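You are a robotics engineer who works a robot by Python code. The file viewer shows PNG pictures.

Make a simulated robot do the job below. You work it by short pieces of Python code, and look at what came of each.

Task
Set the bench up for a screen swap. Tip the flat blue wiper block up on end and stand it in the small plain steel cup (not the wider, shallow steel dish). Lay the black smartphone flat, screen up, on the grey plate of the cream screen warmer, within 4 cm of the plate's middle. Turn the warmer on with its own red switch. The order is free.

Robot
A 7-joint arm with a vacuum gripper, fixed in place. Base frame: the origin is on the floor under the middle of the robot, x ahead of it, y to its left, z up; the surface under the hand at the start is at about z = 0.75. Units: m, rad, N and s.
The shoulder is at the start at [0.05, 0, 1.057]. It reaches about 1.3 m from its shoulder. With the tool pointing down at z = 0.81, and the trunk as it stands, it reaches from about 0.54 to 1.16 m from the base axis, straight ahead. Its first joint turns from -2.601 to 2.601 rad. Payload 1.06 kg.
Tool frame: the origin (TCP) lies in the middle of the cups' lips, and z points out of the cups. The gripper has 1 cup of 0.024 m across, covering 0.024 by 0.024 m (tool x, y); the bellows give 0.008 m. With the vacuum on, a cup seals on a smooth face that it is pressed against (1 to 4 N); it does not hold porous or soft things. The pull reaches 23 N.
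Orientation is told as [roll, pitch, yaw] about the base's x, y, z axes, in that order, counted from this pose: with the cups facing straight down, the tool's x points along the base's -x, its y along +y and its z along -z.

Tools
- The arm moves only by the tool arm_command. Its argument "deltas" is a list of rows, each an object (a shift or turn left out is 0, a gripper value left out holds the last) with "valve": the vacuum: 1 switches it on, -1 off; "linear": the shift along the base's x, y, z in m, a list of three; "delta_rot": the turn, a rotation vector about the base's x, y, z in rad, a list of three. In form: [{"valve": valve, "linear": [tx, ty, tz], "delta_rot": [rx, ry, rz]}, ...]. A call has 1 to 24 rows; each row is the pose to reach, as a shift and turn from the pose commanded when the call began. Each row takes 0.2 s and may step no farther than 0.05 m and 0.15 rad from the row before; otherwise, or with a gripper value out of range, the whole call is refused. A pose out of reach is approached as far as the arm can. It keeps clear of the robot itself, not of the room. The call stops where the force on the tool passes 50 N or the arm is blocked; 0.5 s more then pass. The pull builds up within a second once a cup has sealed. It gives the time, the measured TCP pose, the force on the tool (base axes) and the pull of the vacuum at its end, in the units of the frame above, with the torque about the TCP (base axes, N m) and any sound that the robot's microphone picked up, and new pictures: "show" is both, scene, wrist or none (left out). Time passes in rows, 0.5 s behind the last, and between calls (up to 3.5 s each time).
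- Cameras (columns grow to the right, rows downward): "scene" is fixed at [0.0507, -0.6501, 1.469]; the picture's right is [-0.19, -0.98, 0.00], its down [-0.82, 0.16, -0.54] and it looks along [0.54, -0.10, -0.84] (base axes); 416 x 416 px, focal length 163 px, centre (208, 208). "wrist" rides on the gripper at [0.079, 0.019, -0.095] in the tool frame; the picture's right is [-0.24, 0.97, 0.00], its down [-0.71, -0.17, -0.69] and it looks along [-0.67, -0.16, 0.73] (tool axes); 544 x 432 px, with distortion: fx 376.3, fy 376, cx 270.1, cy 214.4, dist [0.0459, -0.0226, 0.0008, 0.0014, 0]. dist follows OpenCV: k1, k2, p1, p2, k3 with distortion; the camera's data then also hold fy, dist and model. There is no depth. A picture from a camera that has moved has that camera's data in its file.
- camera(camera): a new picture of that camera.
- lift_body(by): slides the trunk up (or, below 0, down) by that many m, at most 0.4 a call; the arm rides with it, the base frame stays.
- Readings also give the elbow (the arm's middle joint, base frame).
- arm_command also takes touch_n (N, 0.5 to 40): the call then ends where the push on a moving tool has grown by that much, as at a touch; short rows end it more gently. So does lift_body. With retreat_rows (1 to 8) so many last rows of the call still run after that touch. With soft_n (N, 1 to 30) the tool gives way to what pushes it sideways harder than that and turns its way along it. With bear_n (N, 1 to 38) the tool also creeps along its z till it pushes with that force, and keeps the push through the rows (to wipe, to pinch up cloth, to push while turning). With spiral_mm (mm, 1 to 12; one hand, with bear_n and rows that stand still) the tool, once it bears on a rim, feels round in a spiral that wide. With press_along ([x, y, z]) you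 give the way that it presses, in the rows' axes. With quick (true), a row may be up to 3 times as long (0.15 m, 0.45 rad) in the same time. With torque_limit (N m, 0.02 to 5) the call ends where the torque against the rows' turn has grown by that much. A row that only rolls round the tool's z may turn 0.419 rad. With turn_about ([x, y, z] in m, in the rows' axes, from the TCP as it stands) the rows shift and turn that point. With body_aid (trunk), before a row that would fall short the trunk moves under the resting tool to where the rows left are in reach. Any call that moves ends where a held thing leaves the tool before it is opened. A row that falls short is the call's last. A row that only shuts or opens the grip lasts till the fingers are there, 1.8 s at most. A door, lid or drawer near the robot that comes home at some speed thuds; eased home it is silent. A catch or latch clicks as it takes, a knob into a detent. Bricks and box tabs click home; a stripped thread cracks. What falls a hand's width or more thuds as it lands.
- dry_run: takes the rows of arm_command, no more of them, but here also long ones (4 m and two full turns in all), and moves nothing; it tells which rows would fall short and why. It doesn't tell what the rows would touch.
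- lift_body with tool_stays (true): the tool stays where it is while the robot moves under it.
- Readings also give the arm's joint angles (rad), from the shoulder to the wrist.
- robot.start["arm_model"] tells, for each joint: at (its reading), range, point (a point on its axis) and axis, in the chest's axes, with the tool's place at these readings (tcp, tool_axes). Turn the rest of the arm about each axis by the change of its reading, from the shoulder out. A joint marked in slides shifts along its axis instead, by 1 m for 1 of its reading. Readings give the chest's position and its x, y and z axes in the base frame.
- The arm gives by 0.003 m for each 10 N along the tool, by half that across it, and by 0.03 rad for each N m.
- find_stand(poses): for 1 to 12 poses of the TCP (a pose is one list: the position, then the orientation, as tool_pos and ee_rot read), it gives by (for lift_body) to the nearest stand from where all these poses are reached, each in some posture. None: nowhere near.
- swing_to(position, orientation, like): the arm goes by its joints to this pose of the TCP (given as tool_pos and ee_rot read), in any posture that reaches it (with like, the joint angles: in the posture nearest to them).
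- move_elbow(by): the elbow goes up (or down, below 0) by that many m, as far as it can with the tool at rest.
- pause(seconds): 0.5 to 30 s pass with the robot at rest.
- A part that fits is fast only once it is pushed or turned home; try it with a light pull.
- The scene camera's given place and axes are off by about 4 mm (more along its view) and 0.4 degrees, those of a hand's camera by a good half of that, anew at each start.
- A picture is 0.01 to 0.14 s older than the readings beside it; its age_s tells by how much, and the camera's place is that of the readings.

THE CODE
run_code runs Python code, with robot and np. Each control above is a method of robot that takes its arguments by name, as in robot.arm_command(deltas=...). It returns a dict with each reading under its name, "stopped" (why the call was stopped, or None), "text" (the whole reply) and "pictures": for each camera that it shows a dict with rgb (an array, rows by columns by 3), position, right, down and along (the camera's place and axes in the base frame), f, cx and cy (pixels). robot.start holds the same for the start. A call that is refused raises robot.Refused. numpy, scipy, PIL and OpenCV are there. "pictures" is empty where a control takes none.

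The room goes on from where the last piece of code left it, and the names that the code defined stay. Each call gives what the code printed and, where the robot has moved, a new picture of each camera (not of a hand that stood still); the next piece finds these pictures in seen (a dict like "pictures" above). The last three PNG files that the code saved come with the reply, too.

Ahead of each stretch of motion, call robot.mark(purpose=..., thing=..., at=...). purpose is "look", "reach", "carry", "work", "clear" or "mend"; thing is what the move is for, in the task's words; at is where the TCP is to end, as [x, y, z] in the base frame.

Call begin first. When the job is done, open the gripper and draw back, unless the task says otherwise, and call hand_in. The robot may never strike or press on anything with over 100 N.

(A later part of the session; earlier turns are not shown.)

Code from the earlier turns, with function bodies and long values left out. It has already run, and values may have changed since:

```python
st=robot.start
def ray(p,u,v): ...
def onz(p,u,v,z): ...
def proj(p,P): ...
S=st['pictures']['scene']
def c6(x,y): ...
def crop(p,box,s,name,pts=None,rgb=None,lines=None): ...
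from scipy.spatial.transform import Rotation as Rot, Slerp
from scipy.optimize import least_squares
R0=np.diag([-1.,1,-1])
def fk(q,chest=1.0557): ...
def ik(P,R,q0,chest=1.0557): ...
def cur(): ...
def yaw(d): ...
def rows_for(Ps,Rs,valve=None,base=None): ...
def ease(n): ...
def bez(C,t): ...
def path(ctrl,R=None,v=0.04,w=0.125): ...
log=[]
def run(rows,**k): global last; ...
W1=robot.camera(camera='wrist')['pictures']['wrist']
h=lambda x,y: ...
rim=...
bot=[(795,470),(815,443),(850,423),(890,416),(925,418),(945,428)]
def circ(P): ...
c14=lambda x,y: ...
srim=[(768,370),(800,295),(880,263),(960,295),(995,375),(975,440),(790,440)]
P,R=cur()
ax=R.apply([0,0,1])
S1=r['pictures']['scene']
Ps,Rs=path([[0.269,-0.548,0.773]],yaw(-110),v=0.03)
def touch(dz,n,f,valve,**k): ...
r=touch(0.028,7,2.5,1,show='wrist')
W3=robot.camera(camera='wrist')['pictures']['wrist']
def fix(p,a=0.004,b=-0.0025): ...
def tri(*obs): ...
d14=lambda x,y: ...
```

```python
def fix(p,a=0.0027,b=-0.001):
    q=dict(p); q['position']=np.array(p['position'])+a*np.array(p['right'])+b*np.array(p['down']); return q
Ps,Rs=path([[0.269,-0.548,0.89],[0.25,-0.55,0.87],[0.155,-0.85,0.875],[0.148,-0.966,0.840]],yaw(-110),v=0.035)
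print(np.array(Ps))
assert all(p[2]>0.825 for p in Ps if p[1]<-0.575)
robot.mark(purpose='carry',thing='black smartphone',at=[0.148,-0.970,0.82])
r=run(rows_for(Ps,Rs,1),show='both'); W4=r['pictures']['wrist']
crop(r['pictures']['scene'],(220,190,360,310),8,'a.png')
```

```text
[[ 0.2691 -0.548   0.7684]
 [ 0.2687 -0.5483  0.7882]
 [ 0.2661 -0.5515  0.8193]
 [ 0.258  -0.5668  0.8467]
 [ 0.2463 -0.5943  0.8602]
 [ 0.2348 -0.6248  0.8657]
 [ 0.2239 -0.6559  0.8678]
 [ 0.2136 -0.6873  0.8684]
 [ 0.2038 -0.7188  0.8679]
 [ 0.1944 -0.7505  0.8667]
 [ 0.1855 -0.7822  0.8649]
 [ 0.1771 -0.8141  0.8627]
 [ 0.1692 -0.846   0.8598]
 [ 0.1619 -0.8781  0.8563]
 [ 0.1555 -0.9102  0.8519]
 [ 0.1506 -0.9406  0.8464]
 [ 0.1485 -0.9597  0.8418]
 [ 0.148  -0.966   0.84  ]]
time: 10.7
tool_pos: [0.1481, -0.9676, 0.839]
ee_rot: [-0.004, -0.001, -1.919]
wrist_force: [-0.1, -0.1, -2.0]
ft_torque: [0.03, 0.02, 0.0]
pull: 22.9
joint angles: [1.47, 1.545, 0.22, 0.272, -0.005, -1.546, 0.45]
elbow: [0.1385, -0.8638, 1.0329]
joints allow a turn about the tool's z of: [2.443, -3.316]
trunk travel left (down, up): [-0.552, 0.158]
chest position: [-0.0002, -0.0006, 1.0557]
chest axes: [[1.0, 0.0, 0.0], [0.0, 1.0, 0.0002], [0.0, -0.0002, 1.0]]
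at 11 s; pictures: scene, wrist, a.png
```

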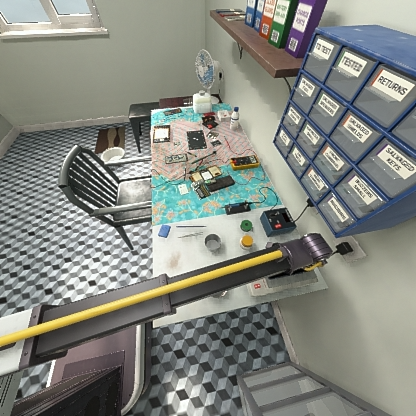

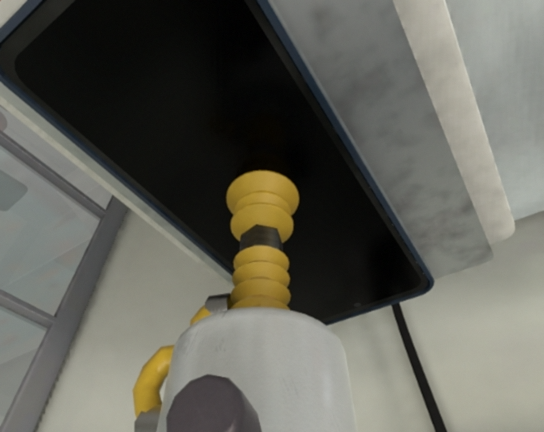

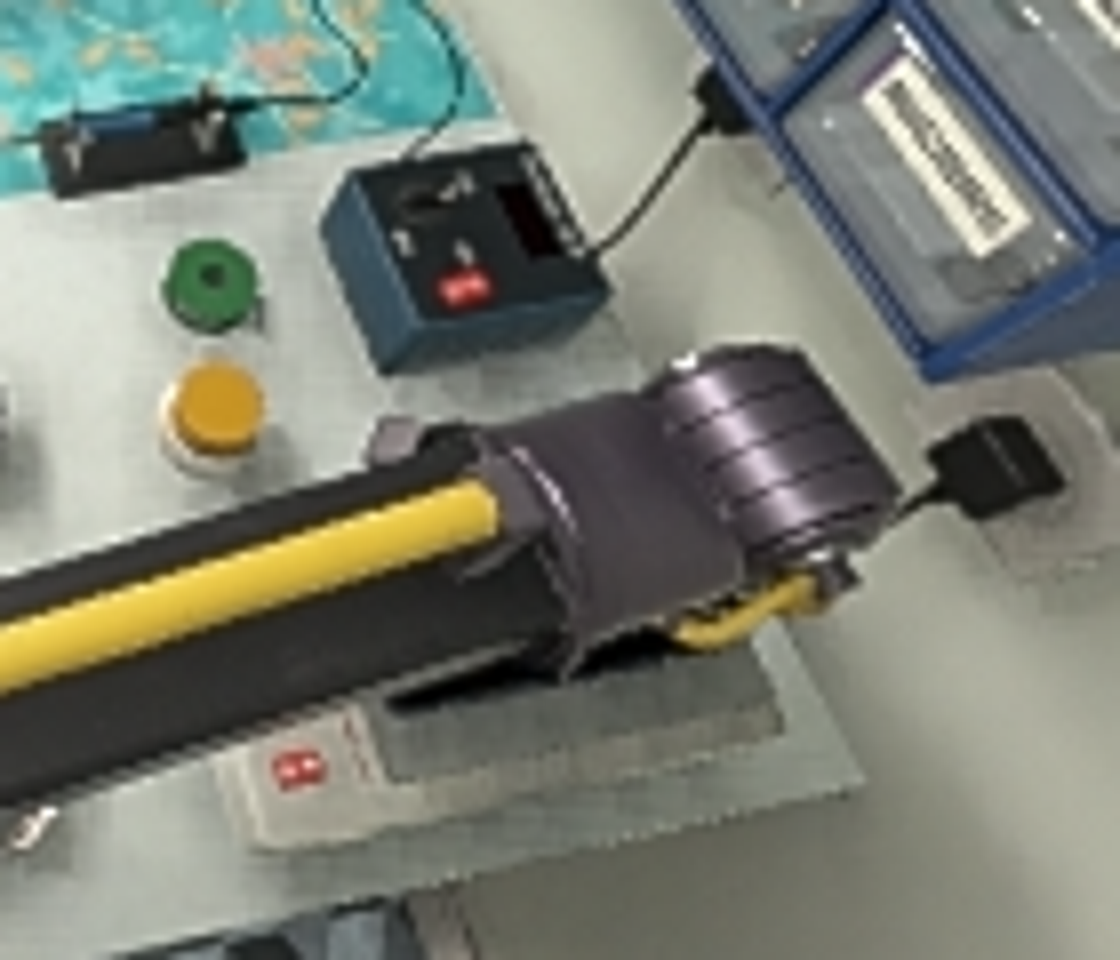

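```python
for z in (.808,.812,.816): print([onz(fix(W4),*q,z) for q in [(494,258),(392,0),(435,277)]])
r=run([{'linear':[0,-0.005*min(1,(i+1)/2),-0.004*(i+1)],'valve':1} for i in range(9)],touch_n=2.5,show='wrist')
```

```text
[array([ 0.2063, -1.084 ,  0.808 ]), array([ 0.2066, -0.9439,  0.808 ]), array([ 0.177 , -1.0838,  0.808 ])]
[array([ 0.2059, -1.0781,  0.812 ]), array([ 0.2062, -0.9425,  0.812 ]), array([ 0.1776, -1.0779,  0.812 ])]
[array([ 0.2055, -1.0722,  0.816 ]), array([ 0.2058, -0.941 ,  0.816 ]), array([ 0.1781, -1.072 ,  0.816 ])]
time: 12.1
tool_pos: [0.1474, -0.9715, 0.8276]
ee_rot: [-0.004, -0.001, -1.919]
wrist_force: [-0.4, -0.4, -1.9]
ft_torque: [0.02, 0.0, 0.02]
pull: 23.2
joint angles: [1.468, 1.534, 0.222, 0.274, -0.005, -1.534, 0.45]
elbow: [0.1406, -0.8739, 1.0269]
joints allow a turn about the tool's z of: [2.443, -3.316]
trunk travel left (down, up): [-0.552, 0.158]
chest position: [-0.0002, -0.0006, 1.0556]
chest axes: [[1.0, 0.0, 0.0], [0.0, 1.0, 0.0002], [0.0, -0.0002, 1.0]]
stopped in row 4: the force on the tool changed by as much as was asked; the commanded pose now lies on the row's line, as far along as the tool got
at 12 s; pictures: scene, wrist
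```

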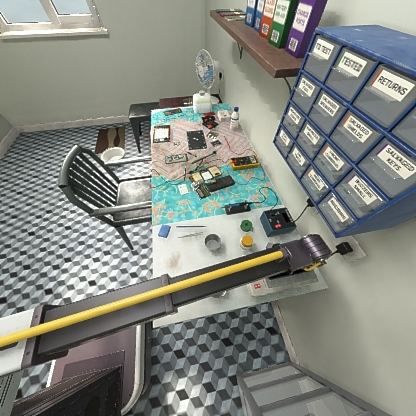

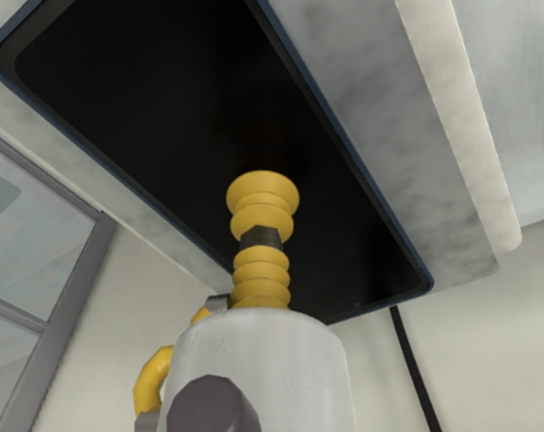

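```python
W5=seen['wrist']
crop(W4,(380,190,544,320),6,'a.png');crop(W5,(380,190,544,320),6,'b.png')
for z in (.808,.812,.816,.82): print(z,[onz(fix(W4),*q,z) for q in [(494,258),(392,0)]],[onz(fix(W5),*q,z) for q in [(500,270),(395,0),(0,128)]])
print(robot.camera(camera='wrist')['text'])
```

```text
0.808 [array([ 0.2063, -1.084 ,  0.808 ]), array([ 0.2066, -0.9439,  0.808 ])] [array([ 0.2078, -1.0842,  0.808 ]), array([ 0.2082, -0.9458,  0.808 ]), array([ 0.0811, -0.9094,  0.808 ])]
0.812 [array([ 0.2059, -1.0781,  0.812 ]), array([ 0.2062, -0.9425,  0.812 ])] [array([ 0.2075, -1.0779,  0.812 ]), array([ 0.2078, -0.9443,  0.812 ]), array([ 0.0851, -0.9092,  0.812 ])]
0.816 [array([ 0.2055, -1.0722,  0.816 ]), array([ 0.2058, -0.941 ,  0.816 ])] [array([ 0.2071, -1.0716,  0.816 ]), array([ 0.2074, -0.9429,  0.816 ]), array([ 0.0891, -0.909 ,  0.816 ])]
0.82 [array([ 0.2051, -1.0663,  0.82  ]), array([ 0.2054, -0.9396,  0.82  ])] [array([ 0.2067, -1.0654,  0.82  ]), array([ 0.207 , -0.9414,  0.82  ]), array([ 0.0931, -0.9088,  0.82  ])]
taken
at 12 s; pictures: a.png, b.png
```

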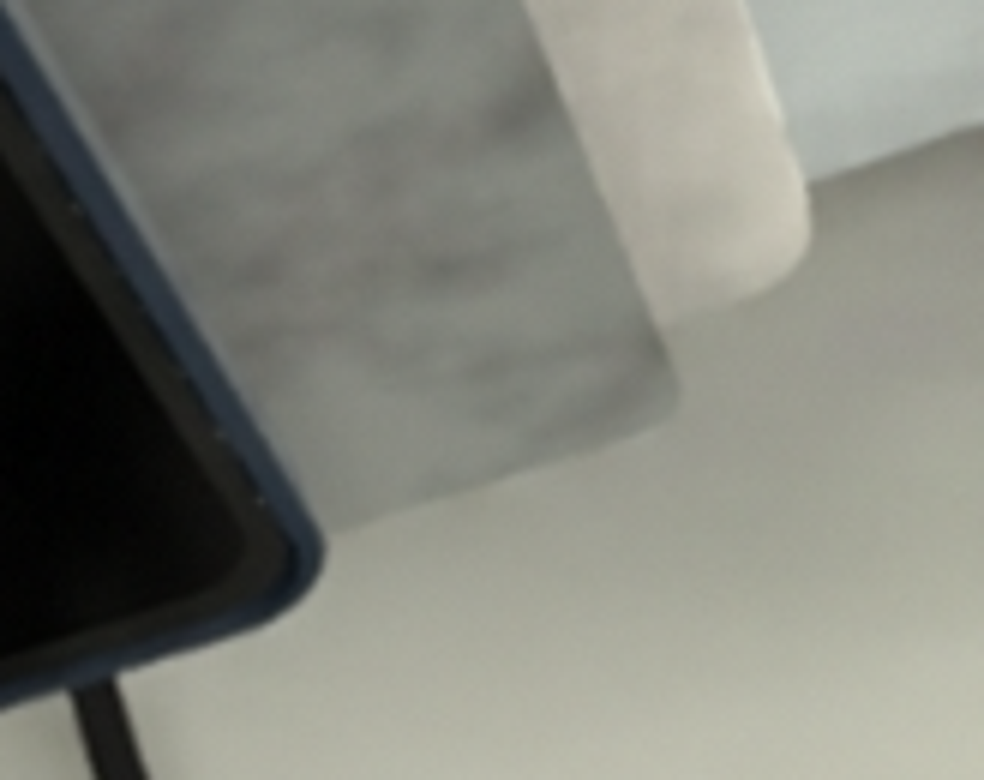

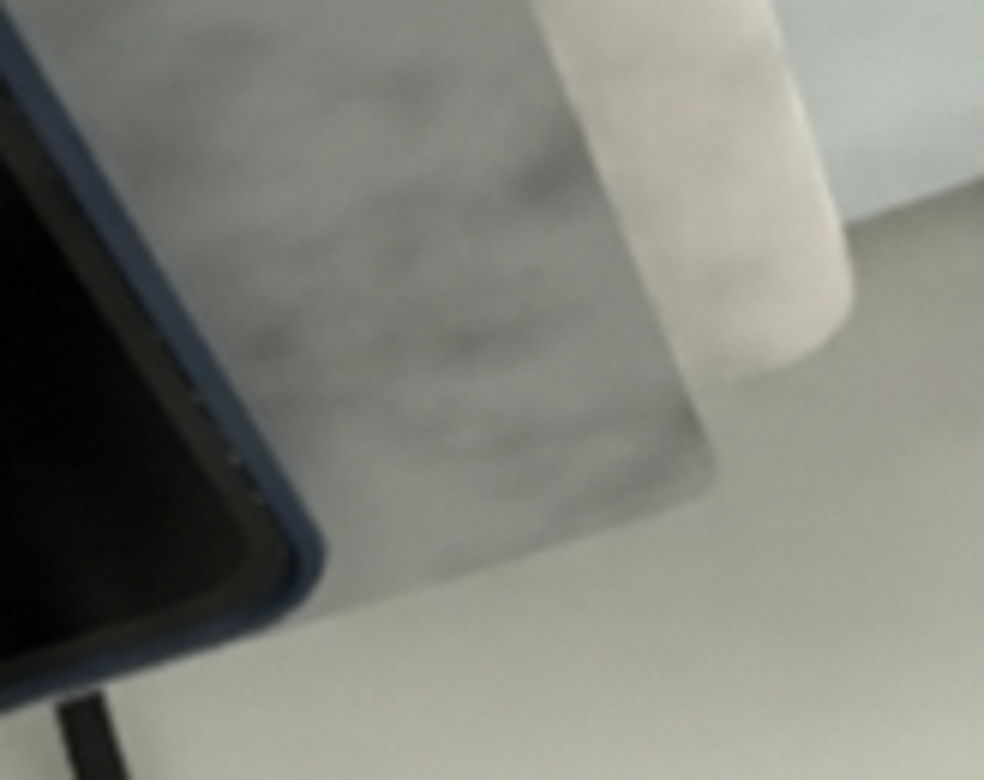

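```python
r=touch(0.006,6,3,1)
```

```text
time: 13.2
tool_pos: [0.1474, -0.9716, 0.8276]
ee_rot: [-0.002, -0.001, -1.919]
wrist_force: [-0.3, 0.5, -1.7]
ft_torque: [0.01, -0.04, 0.03]
pull: 22.6
joint angles: [1.468, 1.534, 0.222, 0.274, -0.005, -1.534, 0.45]
elbow: [0.1406, -0.8739, 1.0269]
joints allow a turn about the tool's z of: [2.443, -3.316]
trunk travel left (down, up): [-0.552, 0.158]
chest position: [-0.0002, -0.0006, 1.0556]
chest axes: [[1.0, 0.0, 0.0], [0.0, 1.0, 0.0002], [0.0, -0.0002, 1.0]]
stopped in row 3: the force on the tool changed by as much as was asked; the commanded pose now lies on the row's line, as far along as the tool got
at 13 s; pictures: scene, wrist
```

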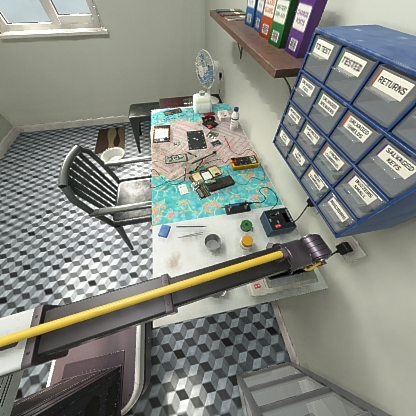

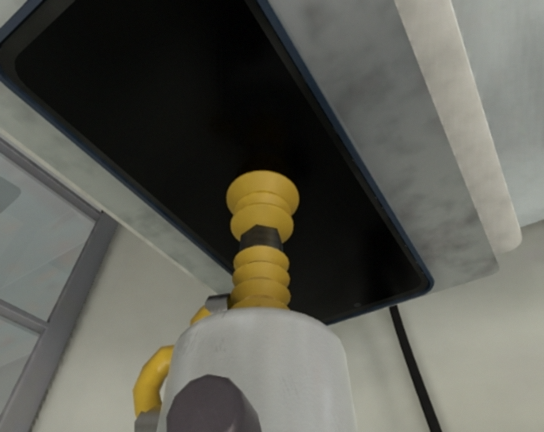

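```python
robot.mark(purpose='clear',thing='black smartphone',at=[0.1474,-0.970,0.839])
r=run([{'valve':-1}]*4+[{'valve':-1,'linear':[0,0,0.004]},{'valve':-1,'linear':[0,0.002,0.011]}],show='wrist')
if r['pull']<1 and r['wrist_force'][2]>-1.2:
    robot.mark(purpose='reach',thing="warmer's red switch",at=[0.103,-0.844,0.815])
    Ps,Rs=path([[0.135,-0.92,0.862],[0.103,-0.844,0.845]],yaw(-160),v=0.035)
    r=run(rows_for(Ps,Rs,-1),show='both')
    W6=robot.camera(camera='wrist')['pictures']['wrist']
    crop(W6,(170,40,370,200),6,'a.png')
```

```text
time: 15.0
tool_pos: [0.1473, -0.9699, 0.8381]
ee_rot: [-0.004, -0.001, -1.919]
wrist_force: [-0.1, 0.2, -0.1]
ft_torque: [0.01, 0.02, 0.02]
pull: 0.0
joint angles: [1.47, 1.545, 0.222, 0.274, -0.005, -1.545, 0.449]
elbow: [0.1377, -0.8694, 1.0328]
joints allow a turn about the tool's z of: [2.443, -3.316]
trunk travel left (down, up): [-0.552, 0.158]
chest position: [-0.0002, -0.0005, 1.0556]
chest axes: [[1.0, 0.0, 0.0], [0.0, 1.0, 0.0001], [0.0, -0.0001, 1.0]]
time: 17.2
tool_pos: [0.1036, -0.8433, 0.8448]
ee_rot: [0.004, 0.005, -2.797]
wrist_force: [0.4, -0.3, 0.4]
ft_torque: [0.0, 0.01, 0.0]
pull: 0.0
joint angles: [1.508, 1.55, 0.157, 0.208, 0.003, -1.546, 1.29]
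elbow: [0.0958, -0.7433, 1.0405]
joints allow a turn about the tool's z of: [1.571, -4.189]
trunk travel left (down, up): [-0.552, 0.158]
chest position: [-0.0002, -0.0005, 1.0556]
chest axes: [[1.0, 0.0, 0.0], [0.0, 1.0, 0.0001], [0.0, -0.0001, 1.0]]
at 17 s; pictures: scene, wrist, a.png
```

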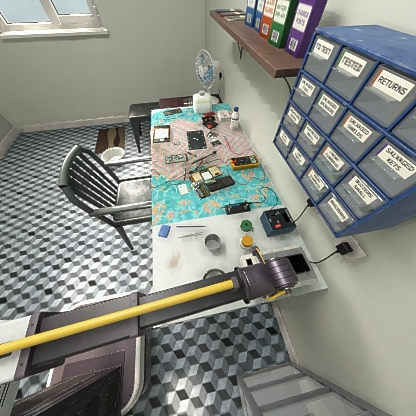

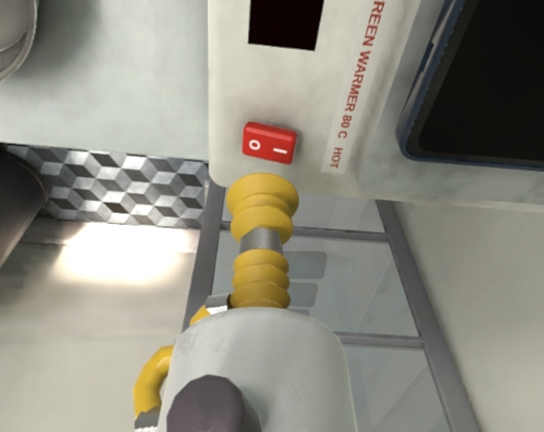

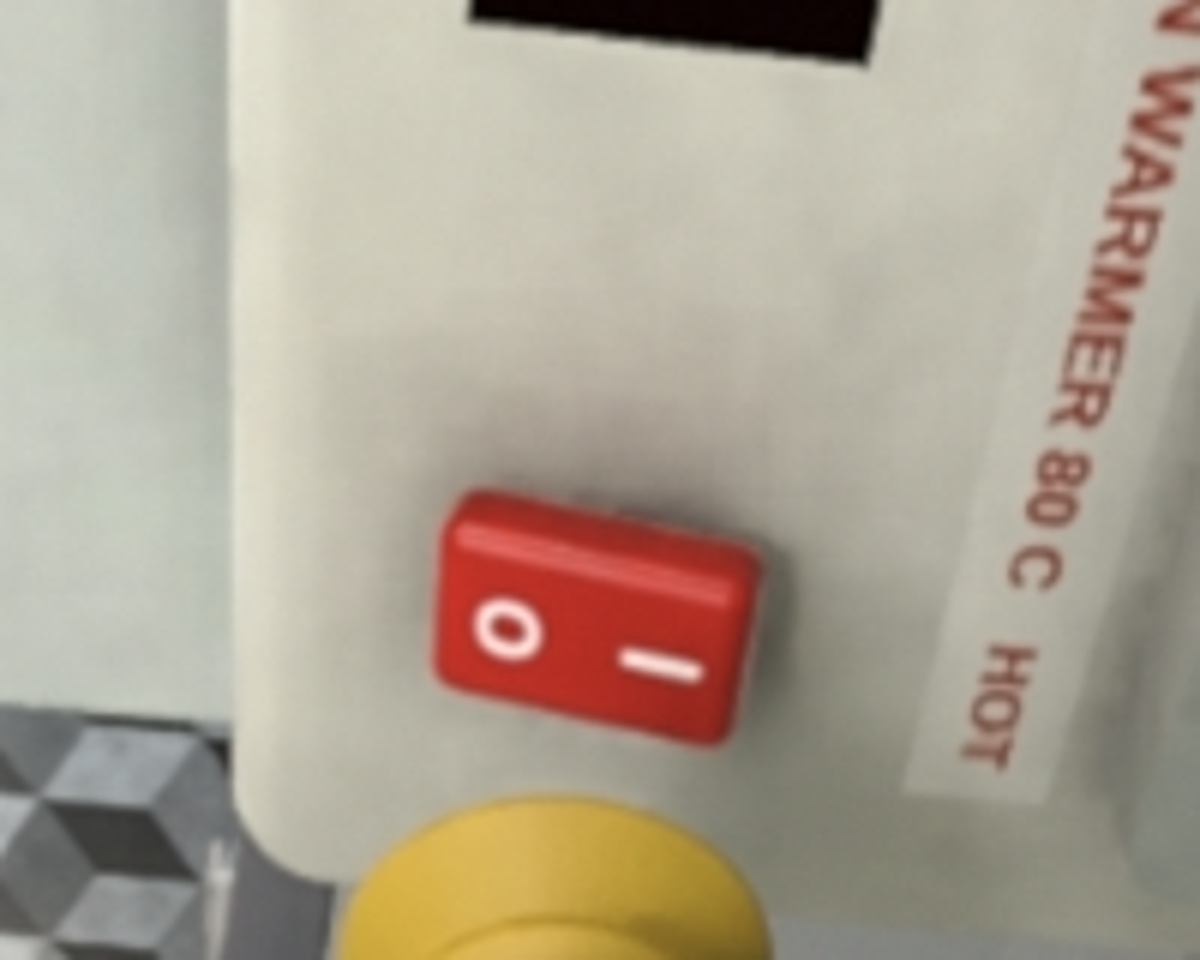

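```python
e6=lambda x,y:(170+x/6-.5,40+y/6-.5)
F=fix(W6)
print(tri((F,*e6(660,664)),(S,*d14(332,638))),tri((F,*e6(508,630)),(S,*d14(294,650))))
print(tri((F,*e6(468,20)),(S,*d14(222,505))),tri((F,*e6(868,67)),(S,*d14(300,488))))
for z in (.805,.81,.815,.82):
    print(z,'I',onz(F,*e6(660,664),z),'O',onz(F,*e6(508,630),z),'endI',onz(F,*e6(738,675),z),'endO',onz(F,*e6(438,612),z),'disp',onz(F,*e6(468,20),z),onz(F,*e6(868,67),z),'plate',onz(F,356,190,z))
```

```text
(array([ 0.1032, -0.8473,  0.8164]), [0.0007, 0.0007]) (array([ 0.1026, -0.8375,  0.813 ]), [0.0005, 0.0005])
(array([ 0.1402, -0.8318,  0.8103]), [0.0011, 0.0011]) (array([ 0.1403, -0.8538,  0.8119]), [0.0013, 0.0013])
0.805 I [ 0.0956 -0.8491  0.805 ] O [ 0.0973 -0.8381  0.805 ] endI [ 0.0952 -0.8548  0.805 ] endO [ 0.0982 -0.8332  0.805 ] disp [ 0.1377 -0.8327  0.805 ] [ 0.1375 -0.8561  0.805 ] plate [ 0.0775 -0.8873  0.805 ]
0.81 I [ 0.0988 -0.8486  0.81  ] O [ 0.1004 -0.838   0.81  ] endI [ 0.0985 -0.8541  0.81  ] endO [ 0.1013 -0.8332  0.81  ] disp [ 0.1394 -0.8328  0.81  ] [ 0.1392 -0.8554  0.81  ] plate [ 0.0814 -0.8854  0.81  ]
0.815 I [ 0.102  -0.8481  0.815 ] O [ 0.1036 -0.8379  0.815 ] endI [ 0.1017 -0.8533  0.815 ] endO [ 0.1045 -0.8333  0.815 ] disp [ 0.1411 -0.8329  0.815 ] [ 0.1409 -0.8546  0.815 ] plate [ 0.0853 -0.8835  0.815 ]
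0.82 I [ 0.1053 -0.8476  0.82  ] O [ 0.1068 -0.8378  0.82  ] endI [ 0.105  -0.8526  0.82  ] endO [ 0.1076 -0.8334  0.82  ] disp [ 0.1428 -0.833   0.82  ] [ 0.1426 -0.8538  0.82  ] plate [ 0.0892 -0.8816  0.82  ]
at 17 s; pictures: none, as the robot has not moved
```

```python
robot.mark(purpose='work',thing="warmer's red switch",at=[0.104,-0.856,0.815])
p0,r0=cur()
Ps=[np.array([0.104,y,z]) for y,z in [(-0.848,0.841),(-0.853,0.836),(-0.856,0.831),(-0.856,0.826),(-0.856,0.822),(-0.856,0.819),(-0.856,0.816),(-0.856,0.813),(-0.856,0.810),(-0.856,0.807)]]
rw=rows_for(Ps+[Ps[-1]+[0,0,0.012],Ps[-1]+[0,0,0.032]],[r0]*12,-1)
r=run(rw,touch_n=7,retreat_rows=2,show='both')
W7=robot.camera(camera='wrist')['pictures']['wrist']
crop(W7,(130,0,370,200),5,'a.png')
```

```text
time: 21.0
tool_pos: [0.105, -0.8549, 0.8401]
ee_rot: [0.003, 0.004, -2.795]
wrist_force: [-0.4, 0.1, 1.0]
ft_torque: [-0.04, -0.01, 0.01]
pull: 0.1
joint angles: [1.508, 1.543, 0.164, 0.213, 0.003, -1.539, 1.286]
elbow: [0.0962, -0.7531, 1.0351]
joints allow a turn about the tool's z of: [1.571, -4.189]
trunk travel left (down, up): [-0.552, 0.158]
chest position: [-0.0002, -0.0005, 1.0556]
chest axes: [[1.0, 0.0, 0.0], [0.0, 1.0, 0.0001], [0.0, -0.0001, 1.0]]
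at 21 s; pictures: scene, wrist, a.png
```

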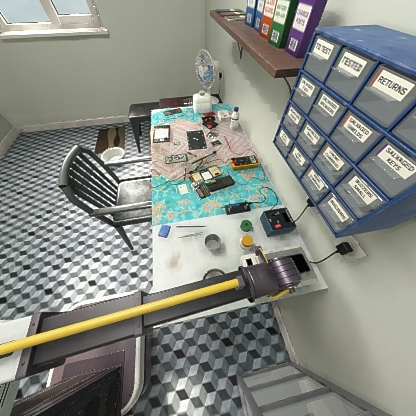

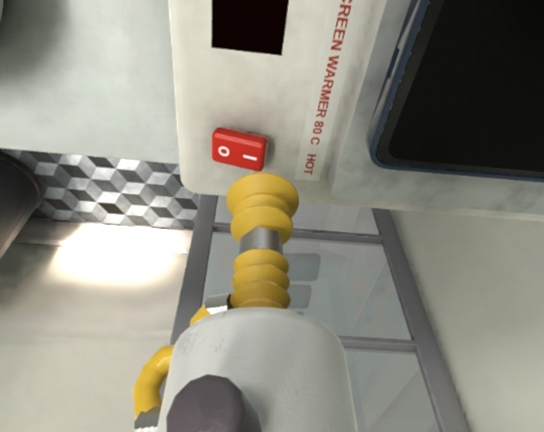

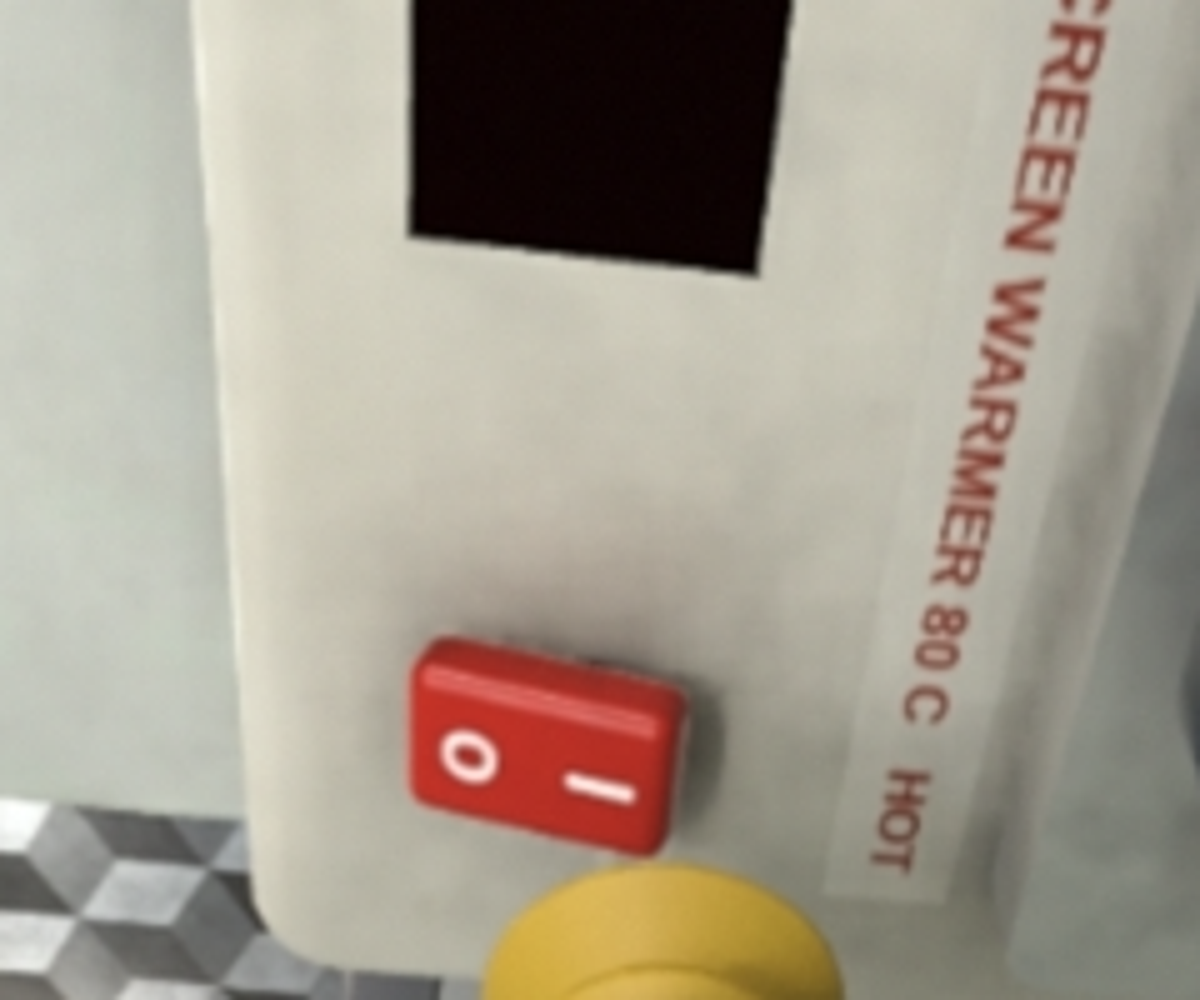

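```python
e5=lambda x,y:(130+x/5-.5,y/5-.5)
G=fix(W7)
print('I',tri((F,*e6(660,664)),(G,*e5(600,788))),'O',tri((F,*e6(508,630)),(G,*e5(469,757))))
print('disp',tri((F,*e6(468,20)),(G,*e5(408,237))),tri((F,*e6(868,67)),(G,*e5(760,277))))
for z in (.8,.805,.81): print(z,onz(fix(W1),*h(770,787),z),onz(fix(W1),*h(790,803),z),onz(G,*e5(408,237),z),onz(G,*e5(760,277),z),onz(S,*d14(222,505),z))
for z in (.805,.81,.815):print(onz(G,*e5(600,788),z),onz(G,*e5(469,757),z),onz(G,*e5(668,795),z))
```

```text
I (array([ 0.0991, -0.8485,  0.8102]), [0.0001, 0.0001]) O (array([ 0.0997, -0.838 ,  0.8085]), [0.0002, 0.0002])
disp (array([ 0.1375, -0.8327,  0.8041]), [0.0001, 0.0001]) (array([ 0.1365, -0.8566,  0.8014]), [0.0002, 0.0002])
0.8 [ 0.2004 -0.8472  0.8   ] [ 0.2013 -0.8703  0.8   ] [ 0.1361 -0.8322  0.8   ] [ 0.1361 -0.8567  0.8   ] [ 0.1421 -0.8336  0.8   ]
0.805 [ 0.2043 -0.8346  0.805 ] [ 0.2051 -0.857   0.805 ] [ 0.1379 -0.8327  0.805 ] [ 0.1379 -0.8563  0.805 ] [ 0.1414 -0.8323  0.805 ]
0.81 [ 0.2082 -0.822   0.81  ] [ 0.209  -0.8436  0.81  ] [ 0.1397 -0.8333  0.81  ] [ 0.1397 -0.856   0.81  ] [ 0.1408 -0.8309  0.81  ]
[ 0.0957 -0.8486  0.805 ] [ 0.0975 -0.8377  0.805 ] [ 0.0956 -0.8542  0.805 ]
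[ 0.0991 -0.8485  0.81  ] [ 0.1009 -0.8381  0.81  ] [ 0.099  -0.8539  0.81  ]
[ 0.1025 -0.8484  0.815 ] [ 0.1042 -0.8384  0.815 ] [ 0.1024 -0.8537  0.815 ]
at 21 s; pictures: none, as the robot has not moved
```

```python
robot.mark(purpose='work',thing="warmer's red switch",at=[0.100,-0.856,0.803])
p0,r0=cur()
Ps=[np.array([x,-0.856,z]) for x,z in [(0.103,0.835),(0.101,0.830),(0.100,0.825),(0.1,0.820),(0.1,0.815),(0.1,0.812),(0.1,0.809),(0.1,0.806),(0.1,0.803),(0.1,0.801),(0.1,0.799),(0.1,0.797),(0.1,0.795)]]
r=run(rows_for(Ps,[r0]*len(Ps),-1),touch_n=7,show='both')
W8=robot.camera(camera='wrist')['pictures']['wrist']
crop(W8,(130,40,370,260),5,'a.png')
```

```text
time: 24.0
tool_pos: [0.0989, -0.8585, 0.8051]
ee_rot: [0.003, 0.004, -2.795]
wrist_force: [-1.1, -1.8, 4.0]
ft_torque: [0.06, -0.05, -0.03]
pull: 0.1
joint angles: [1.515, 1.503, 0.166, 0.215, 0.005, -1.499, 1.279]
elbow: [0.0947, -0.7565, 1.0055]
joints allow a turn about the tool's z of: [1.571, -4.189]
trunk travel left (down, up): [-0.552, 0.158]
chest position: [-0.0003, -0.0003, 1.0556]
chest axes: [[1.0, 0.0, 0.0001], [0.0, 1.0, -0.0002], [-0.0001, 0.0002, 1.0]]
stopped in row 12: the force on the tool changed by as much as was asked; the commanded pose now lies on the row's line, as far along as the tool got
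at 24 s; pictures: scene, wrist, a.png
```

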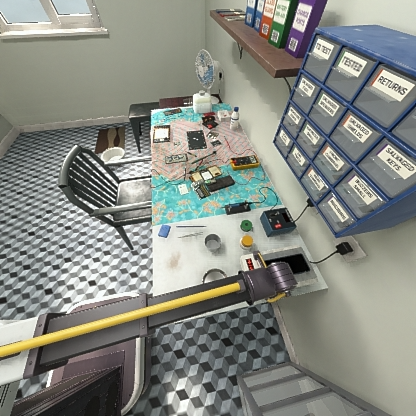

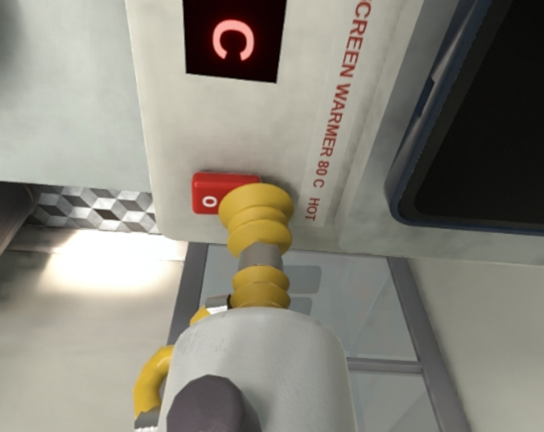

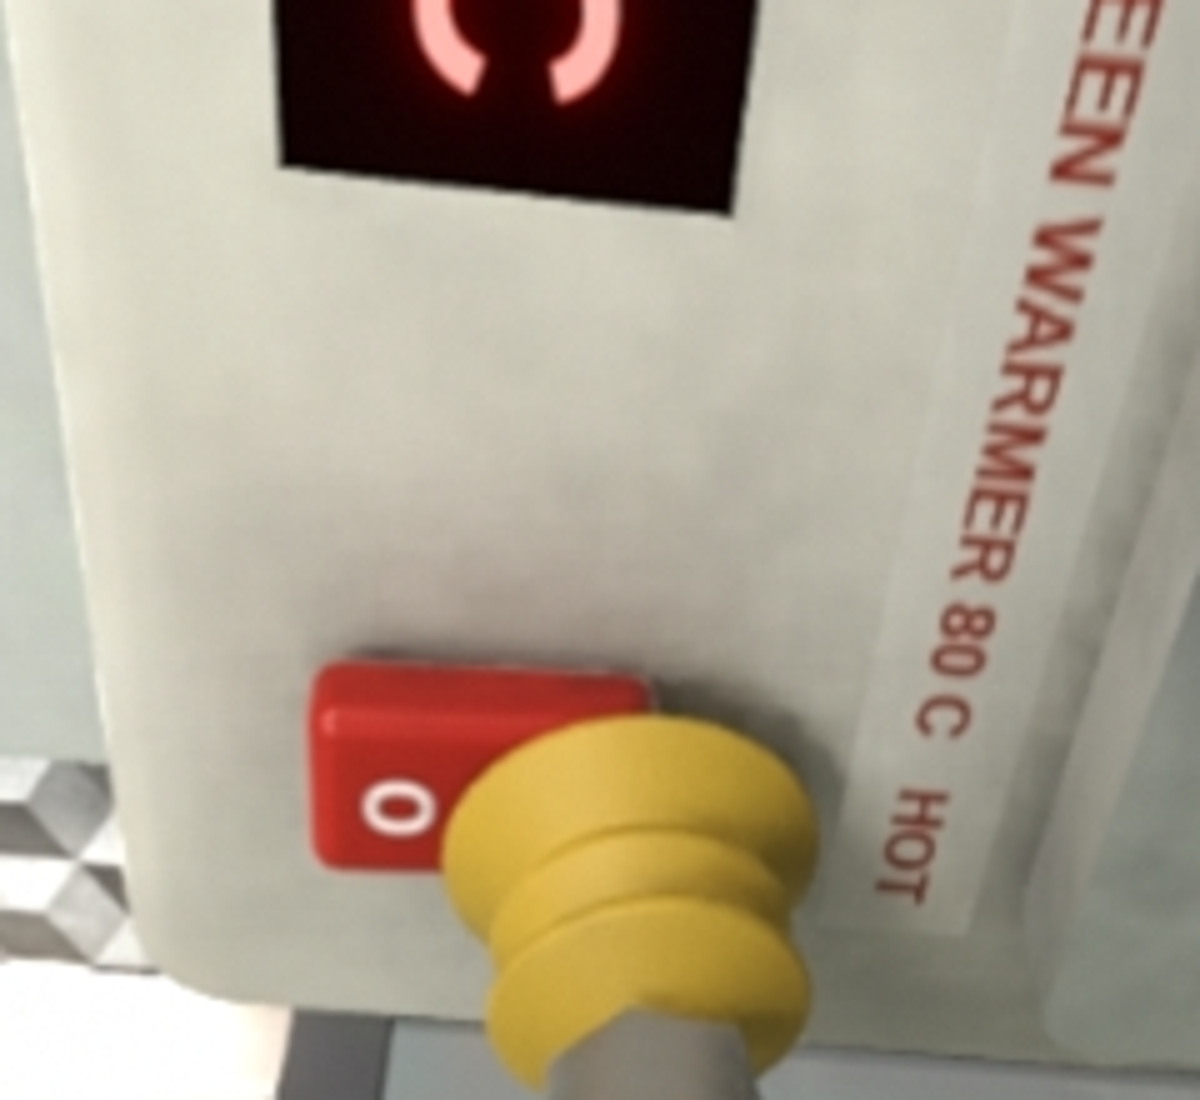

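```python
W0=fix(st['pictures']['wrist']); T0=np.array(st['tool_pos'])
def tool0(X): return R0@(X-T0)
print('hose',tool0(tri((W0,150,378),(S,135.3,135.0))[0]),tri((W0,150,378),(S,135.3,135.0))[1],'cup',tool0(tri((W0,262,200),(S,133.5,149))[0]))
for q in [(228,305),(208,303),(198,315),(165,352),(148,378),(146,410),(146,428)]:
    o,d=ray(W0,*q); print(q,tool0(o+d*(T0[0]-o[0])/d[0]))
P=np.array(log[0]['tool_pos']);ax=Rot.from_euler('xyz',log[0]['ee_rot']).apply([0,0,1])
for q in [(454,400),(599,400),(461,455),(586,455),(481,490),(561,490),(468,525),(577,525),(461,600),(580,600),(348,690),(686,685)]:
    o,d=ray(fix(W1),*h(*q)); n=np.cross(d,ax);n/=np.linalg.norm(n)
    t=np.linalg.lstsq(np.c_[d,-ax],P-o,rcond=None)[0]; print(q,'h',round(t[1],4),'r',round((o-P)@n,4))
ring=lambda c,r:[np.array(c)+r*np.array([np.cos(a),np.sin(a),0]) for a in np.linspace(0,6.283,50)]
crop(W0,(110,150,400,432),4,'a.png',lines=[ring(T0+[0,0,hh],rr) for hh,rr in [(0,.012),(.05,.019),(.054,.019)]])
for z in (.798,.80,.802,.804):
    print(z,circ([onz(fix(W1),*h(*q),z) for q in rim]))
for z in (.75,.752,.754): print(z,circ([onz(fix(W1),*h(*q),z) for q in bot]),circ([onz(fix(W3),*q,z) for q in [(431,350),(445,334),(470,324),(500,320),(525,321),(543,325)]]))
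for k in (0,4,7,8): 
    if 'scene' in log[k]['pictures']: print(k,log[k]['tool_pos'])
crop(seen['scene'],(230,230,330,320),10,'b.png')
```

```text
hose [ 0.0032 -0.0234 -0.0594] [0.0009, 0.0009] cup [ 0.0062  0.0018 -0.0085]
(228, 305) [ 0.     -0.0084 -0.0402]
(208, 303) [ 0.     -0.014  -0.0387]
(198, 315) [ 0.     -0.0163 -0.0419]
(165, 352) [ 0.     -0.0233 -0.0509]
(148, 378) [ 0.     -0.0262 -0.0568]
(146, 410) [ 0.     -0.0249 -0.0637]
(146, 428) [ 0.     -0.0239 -0.0673]
(454, 400) h 0.0052 r 0.0133
(599, 400) h 0.004 r -0.0106
(461, 455) h 0.0172 r 0.0112
(586, 455) h 0.0162 r -0.008
(481, 490) h 0.0235 r 0.0077
(561, 490) h 0.0229 r -0.004
(468, 525) h 0.0303 r 0.0091
(577, 525) h 0.0297 r -0.0061
(461, 600) h 0.0425 r 0.0092
(580, 600) h 0.042 r -0.006
(348, 690) h 0.0568 r 0.0206
(686, 685) h 0.0552 r -0.0176
0.798 (array([ 0.3042, -0.7239,  0.036 ]), np.float64(0.0011540012496349256))
0.8 (array([ 0.3043, -0.7206,  0.0356]), np.float64(0.0011385142012153085))
0.802 (array([ 0.3044, -0.7173,  0.0351]), np.float64(0.0011230271526689387))
0.804 (array([ 0.3046, -0.714 ,  0.0346]), np.float64(0.0011075401042379626))
0.75 (array([ 0.3045, -0.7203,  0.0293]), np.float64(0.0005610685973439153)) (array([ 0.3065, -0.7191,  0.0311]), np.float64(0.0007958209007011031))
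0.752 (array([ 0.3046, -0.7179,  0.029 ]), np.float64(0.0005553732765202317)) (array([ 0.3067, -0.7146,  0.0305]), np.float64(0.0007808908799781869))
0.754 (array([ 0.3047, -0.7154,  0.0287]), np.float64(0.0005496779557114112)) (array([ 0.3069, -0.7102,  0.0299]), np.float64(0.0007659608599022462))
0 [0.2685, -0.5462, 0.8496]
7 [0.1036, -0.8433, 0.8448]
8 [0.105, -0.8549, 0.8401]
at 24 s; pictures: a.png, b.png
```

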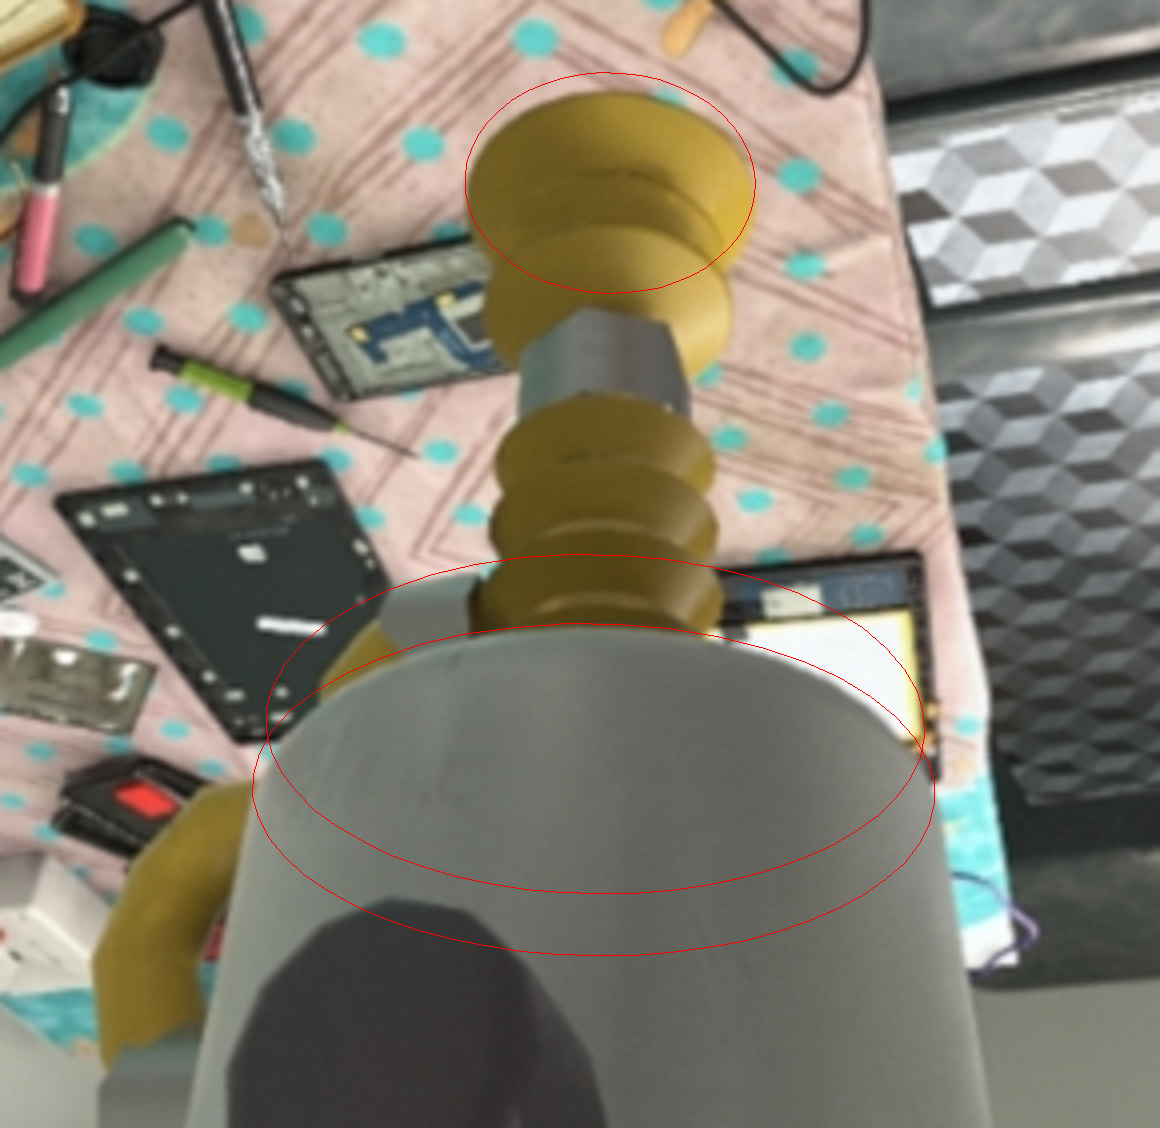

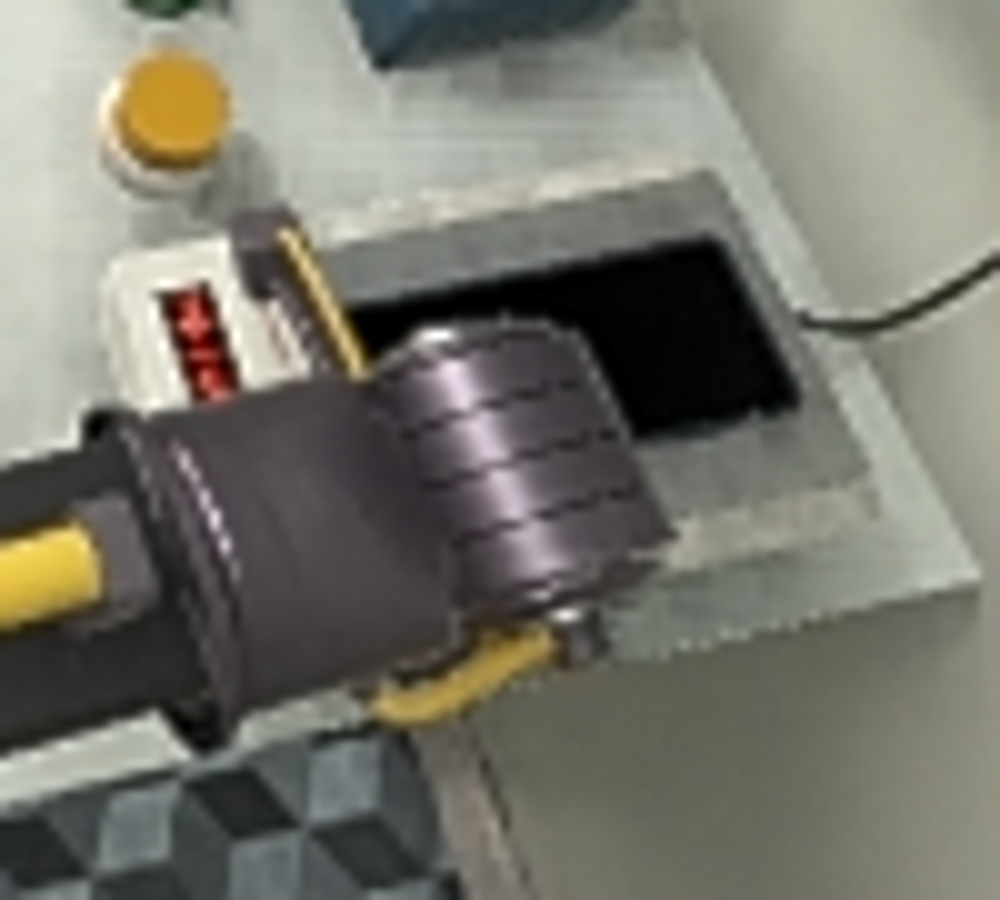

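```python
robot.mark(purpose='reach',thing='blue wiper block',at=[0.433,-0.515,0.763])
Ps,Rs=path([[0.099,-0.858,0.90],[0.20,-0.76,0.875],[0.42,-0.53,0.89],[0.433,-0.515,0.815]],yaw(-188.5),v=0.042)
print(np.array(Ps))
rw=rows_for(Ps,Rs,-1)
d=robot.dry_run(deltas=rw)['text'];print(d)
assert 'every row' in d
r=run(rw,show='both')
W9=robot.camera(camera='wrist')['pictures']['wrist']
crop(W9,(170,60,370,240),6,'a.png')
```

```text
[[ 0.0992 -0.8582  0.813 ]
 [ 0.1044 -0.853   0.8352]
 [ 0.1248 -0.8326  0.8579]
 [ 0.1514 -0.8059  0.8688]
 [ 0.1787 -0.7783  0.874 ]
 [ 0.2061 -0.7504  0.8763]
 [ 0.2335 -0.7224  0.8769]
 [ 0.2609 -0.6943  0.8762]
 [ 0.2882 -0.6662  0.8744]
 [ 0.3154 -0.6381  0.8715]
 [ 0.3425 -0.6101  0.8673]
 [ 0.3693 -0.5822  0.8612]
 [ 0.3957 -0.5546  0.8521]
 [ 0.4193 -0.5297  0.8379]
 [ 0.431  -0.5173  0.8221]
 [ 0.433  -0.515   0.815 ]]
every row is in reach
time: 27.6
tool_pos: [0.4344, -0.513, 0.8118]
ee_rot: [-0.001, -0.005, 2.992]
wrist_force: [-0.1, 0.2, 0.7]
ft_torque: [-0.01, -0.01, 0.01]
pull: 0.0
joint angles: [0.927, 1.491, 0.061, 0.103, -0.002, -1.496, 2.367]
elbow: [0.3741, -0.4353, 1.0129]
joints allow a turn about the tool's z of: [0.524, -5.236]
trunk travel left (down, up): [-0.552, 0.158]
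chest position: [-0.0002, -0.0005, 1.0557]
chest axes: [[1.0, 0.0, -0.0001], [0.0, 1.0, 0.0001], [0.0001, -0.0001, 1.0]]
at 28 s; pictures: scene, wrist, a.png
```

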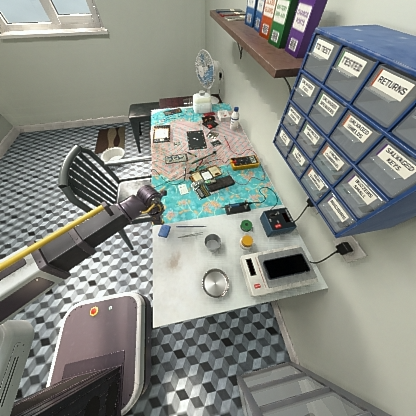

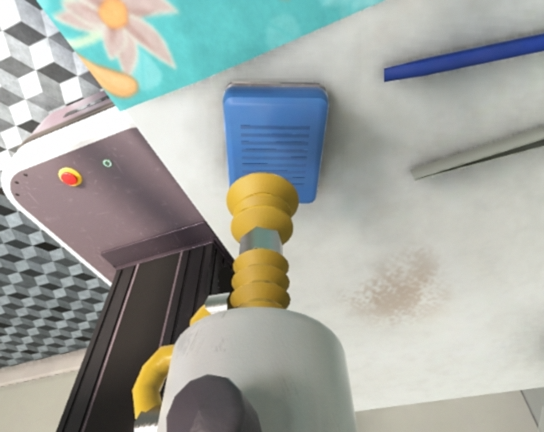

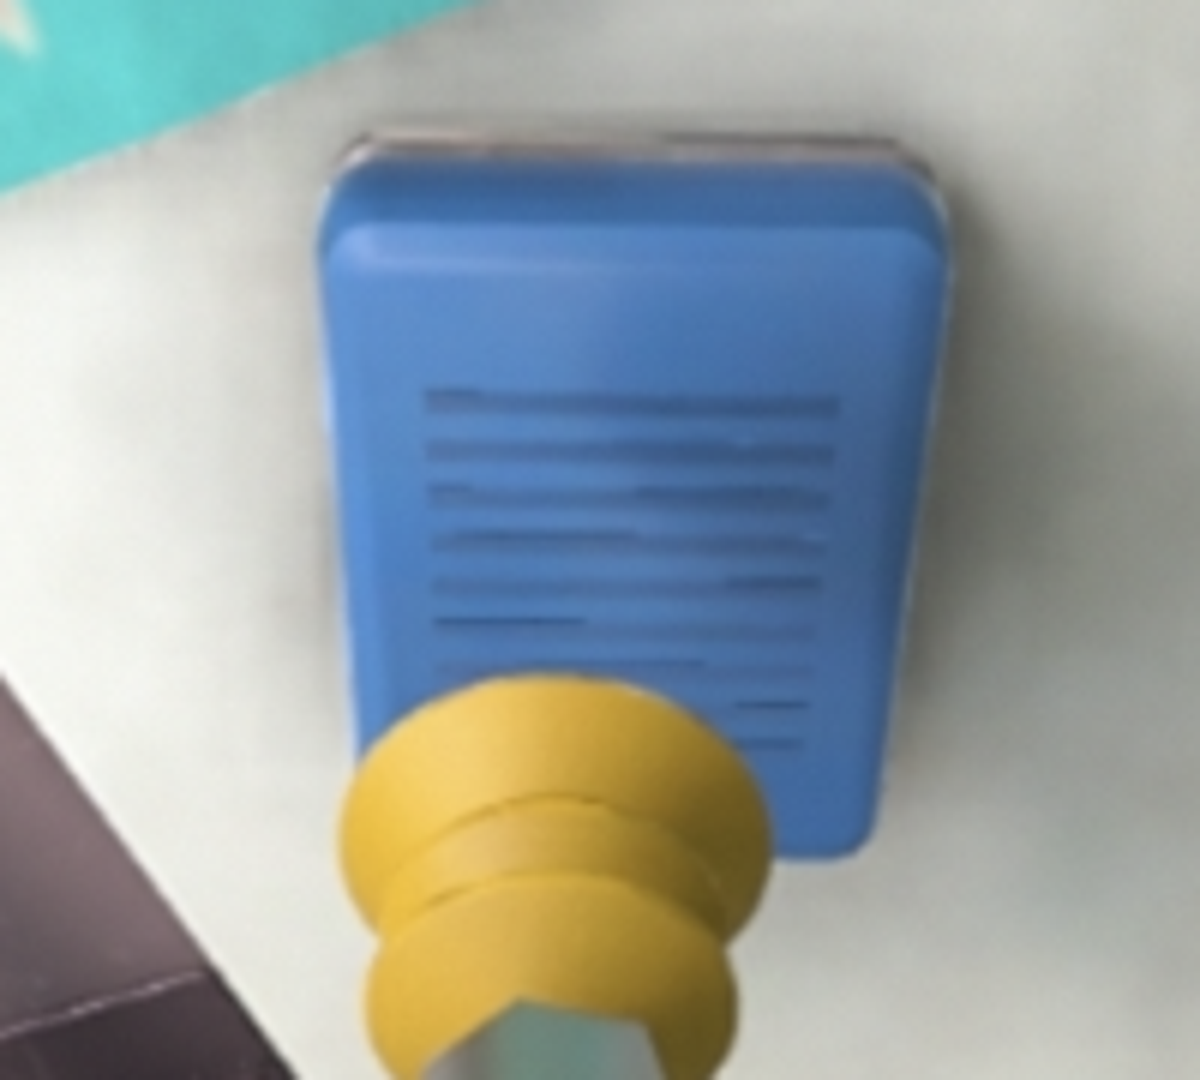

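```python
def fix(p,a=0.0027,b=-0.002):
    q=dict(p); q['position']=np.array(p['position'])+a*np.array(p['right'])+b*np.array(p['down']); return q
g6=lambda x,y:(170+x/6-.5,60+y/6-.5)
H=fix(W9)
print(W9['position'],r['pictures']['wrist']['position'])
for z in (.761,.763,.765,.767):
    a,b,c,d,e,f=[onz(H,*g6(*q),z) for q in [(320,260),(358,740),(948,260),(878,820),(635,226),(800,860)]]
    u=((b-a)/np.linalg.norm(b-a)+(d-c)/np.linalg.norm(d-c));u/=np.linalg.norm(u);n=np.array([-u[1],u[0],0])
    print(z,'head',np.degrees(np.arctan2(u[1],u[0])),'w',(c-a)@n,(d-b)@n,'len',(f-e)@u,'near end',e,'line1',onz(H,*g6(632,404),z),(onz(H,*g6(632,404),z)-e)@u,(f-onz(H,*g6(780,746),z))@u,'flat',(onz(H,*g6(632,272),z)-e)@u)
for z in (.75,.752): print(onz(H,*g6(635,133),z))
print([onz(S,*c14(*q),.763) for q in [(178,132),(297,155),(238,312),(110,282)]])
```

```text
[ 0.5084 -0.5429  0.9077] [ 0.5084 -0.5429  0.9077]
0.761 head 157.1205755913261 w 0.04335609324016704 0.04357231391667416 len 0.05792333641082773 near end [ 0.4415 -0.5205  0.761 ] line1 [ 0.4288 -0.5153  0.761 ] 0.013692083340376292 0.012574801385812146 flat 0.003380947713974981
0.763 head 157.1205755913261 w 0.04275938413089461 0.0429726289662306 len 0.057126138603259276 near end [ 0.4424 -0.5209  0.763 ] line1 [ 0.4299 -0.5157  0.763 ] 0.013503639450635945 0.012401734626945254 flat 0.0033344157931276203
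0.765 head 157.12057559132606 w 0.04216267502162219 0.042372944015786944 len 0.056328940795690834 near end [ 0.4433 -0.5212  0.765 ] line1 [ 0.431  -0.5161  0.765 ] 0.013315195560895682 0.012228667868078353 flat 0.0032878838722802516
0.767 head 157.120575591326 w 0.041565965912349734 0.04177325906534331 len 0.055531742988122385 near end [ 0.4443 -0.5216  0.767 ] line1 [ 0.4321 -0.5166  0.767 ] 0.013126751671155372 0.01205560110921145 flat 0.00324135195143284
[ 0.4429 -0.5212  0.75  ]
[ 0.4438 -0.5215  0.752 ]
[array([ 0.4523, -0.5005,  0.763 ]), array([ 0.4356, -0.5405,  0.763 ]), array([ 0.3811, -0.5176,  0.763 ]), array([ 0.3998, -0.4762,  0.763 ])]
at 28 s; pictures: none, as the robot has not moved
```

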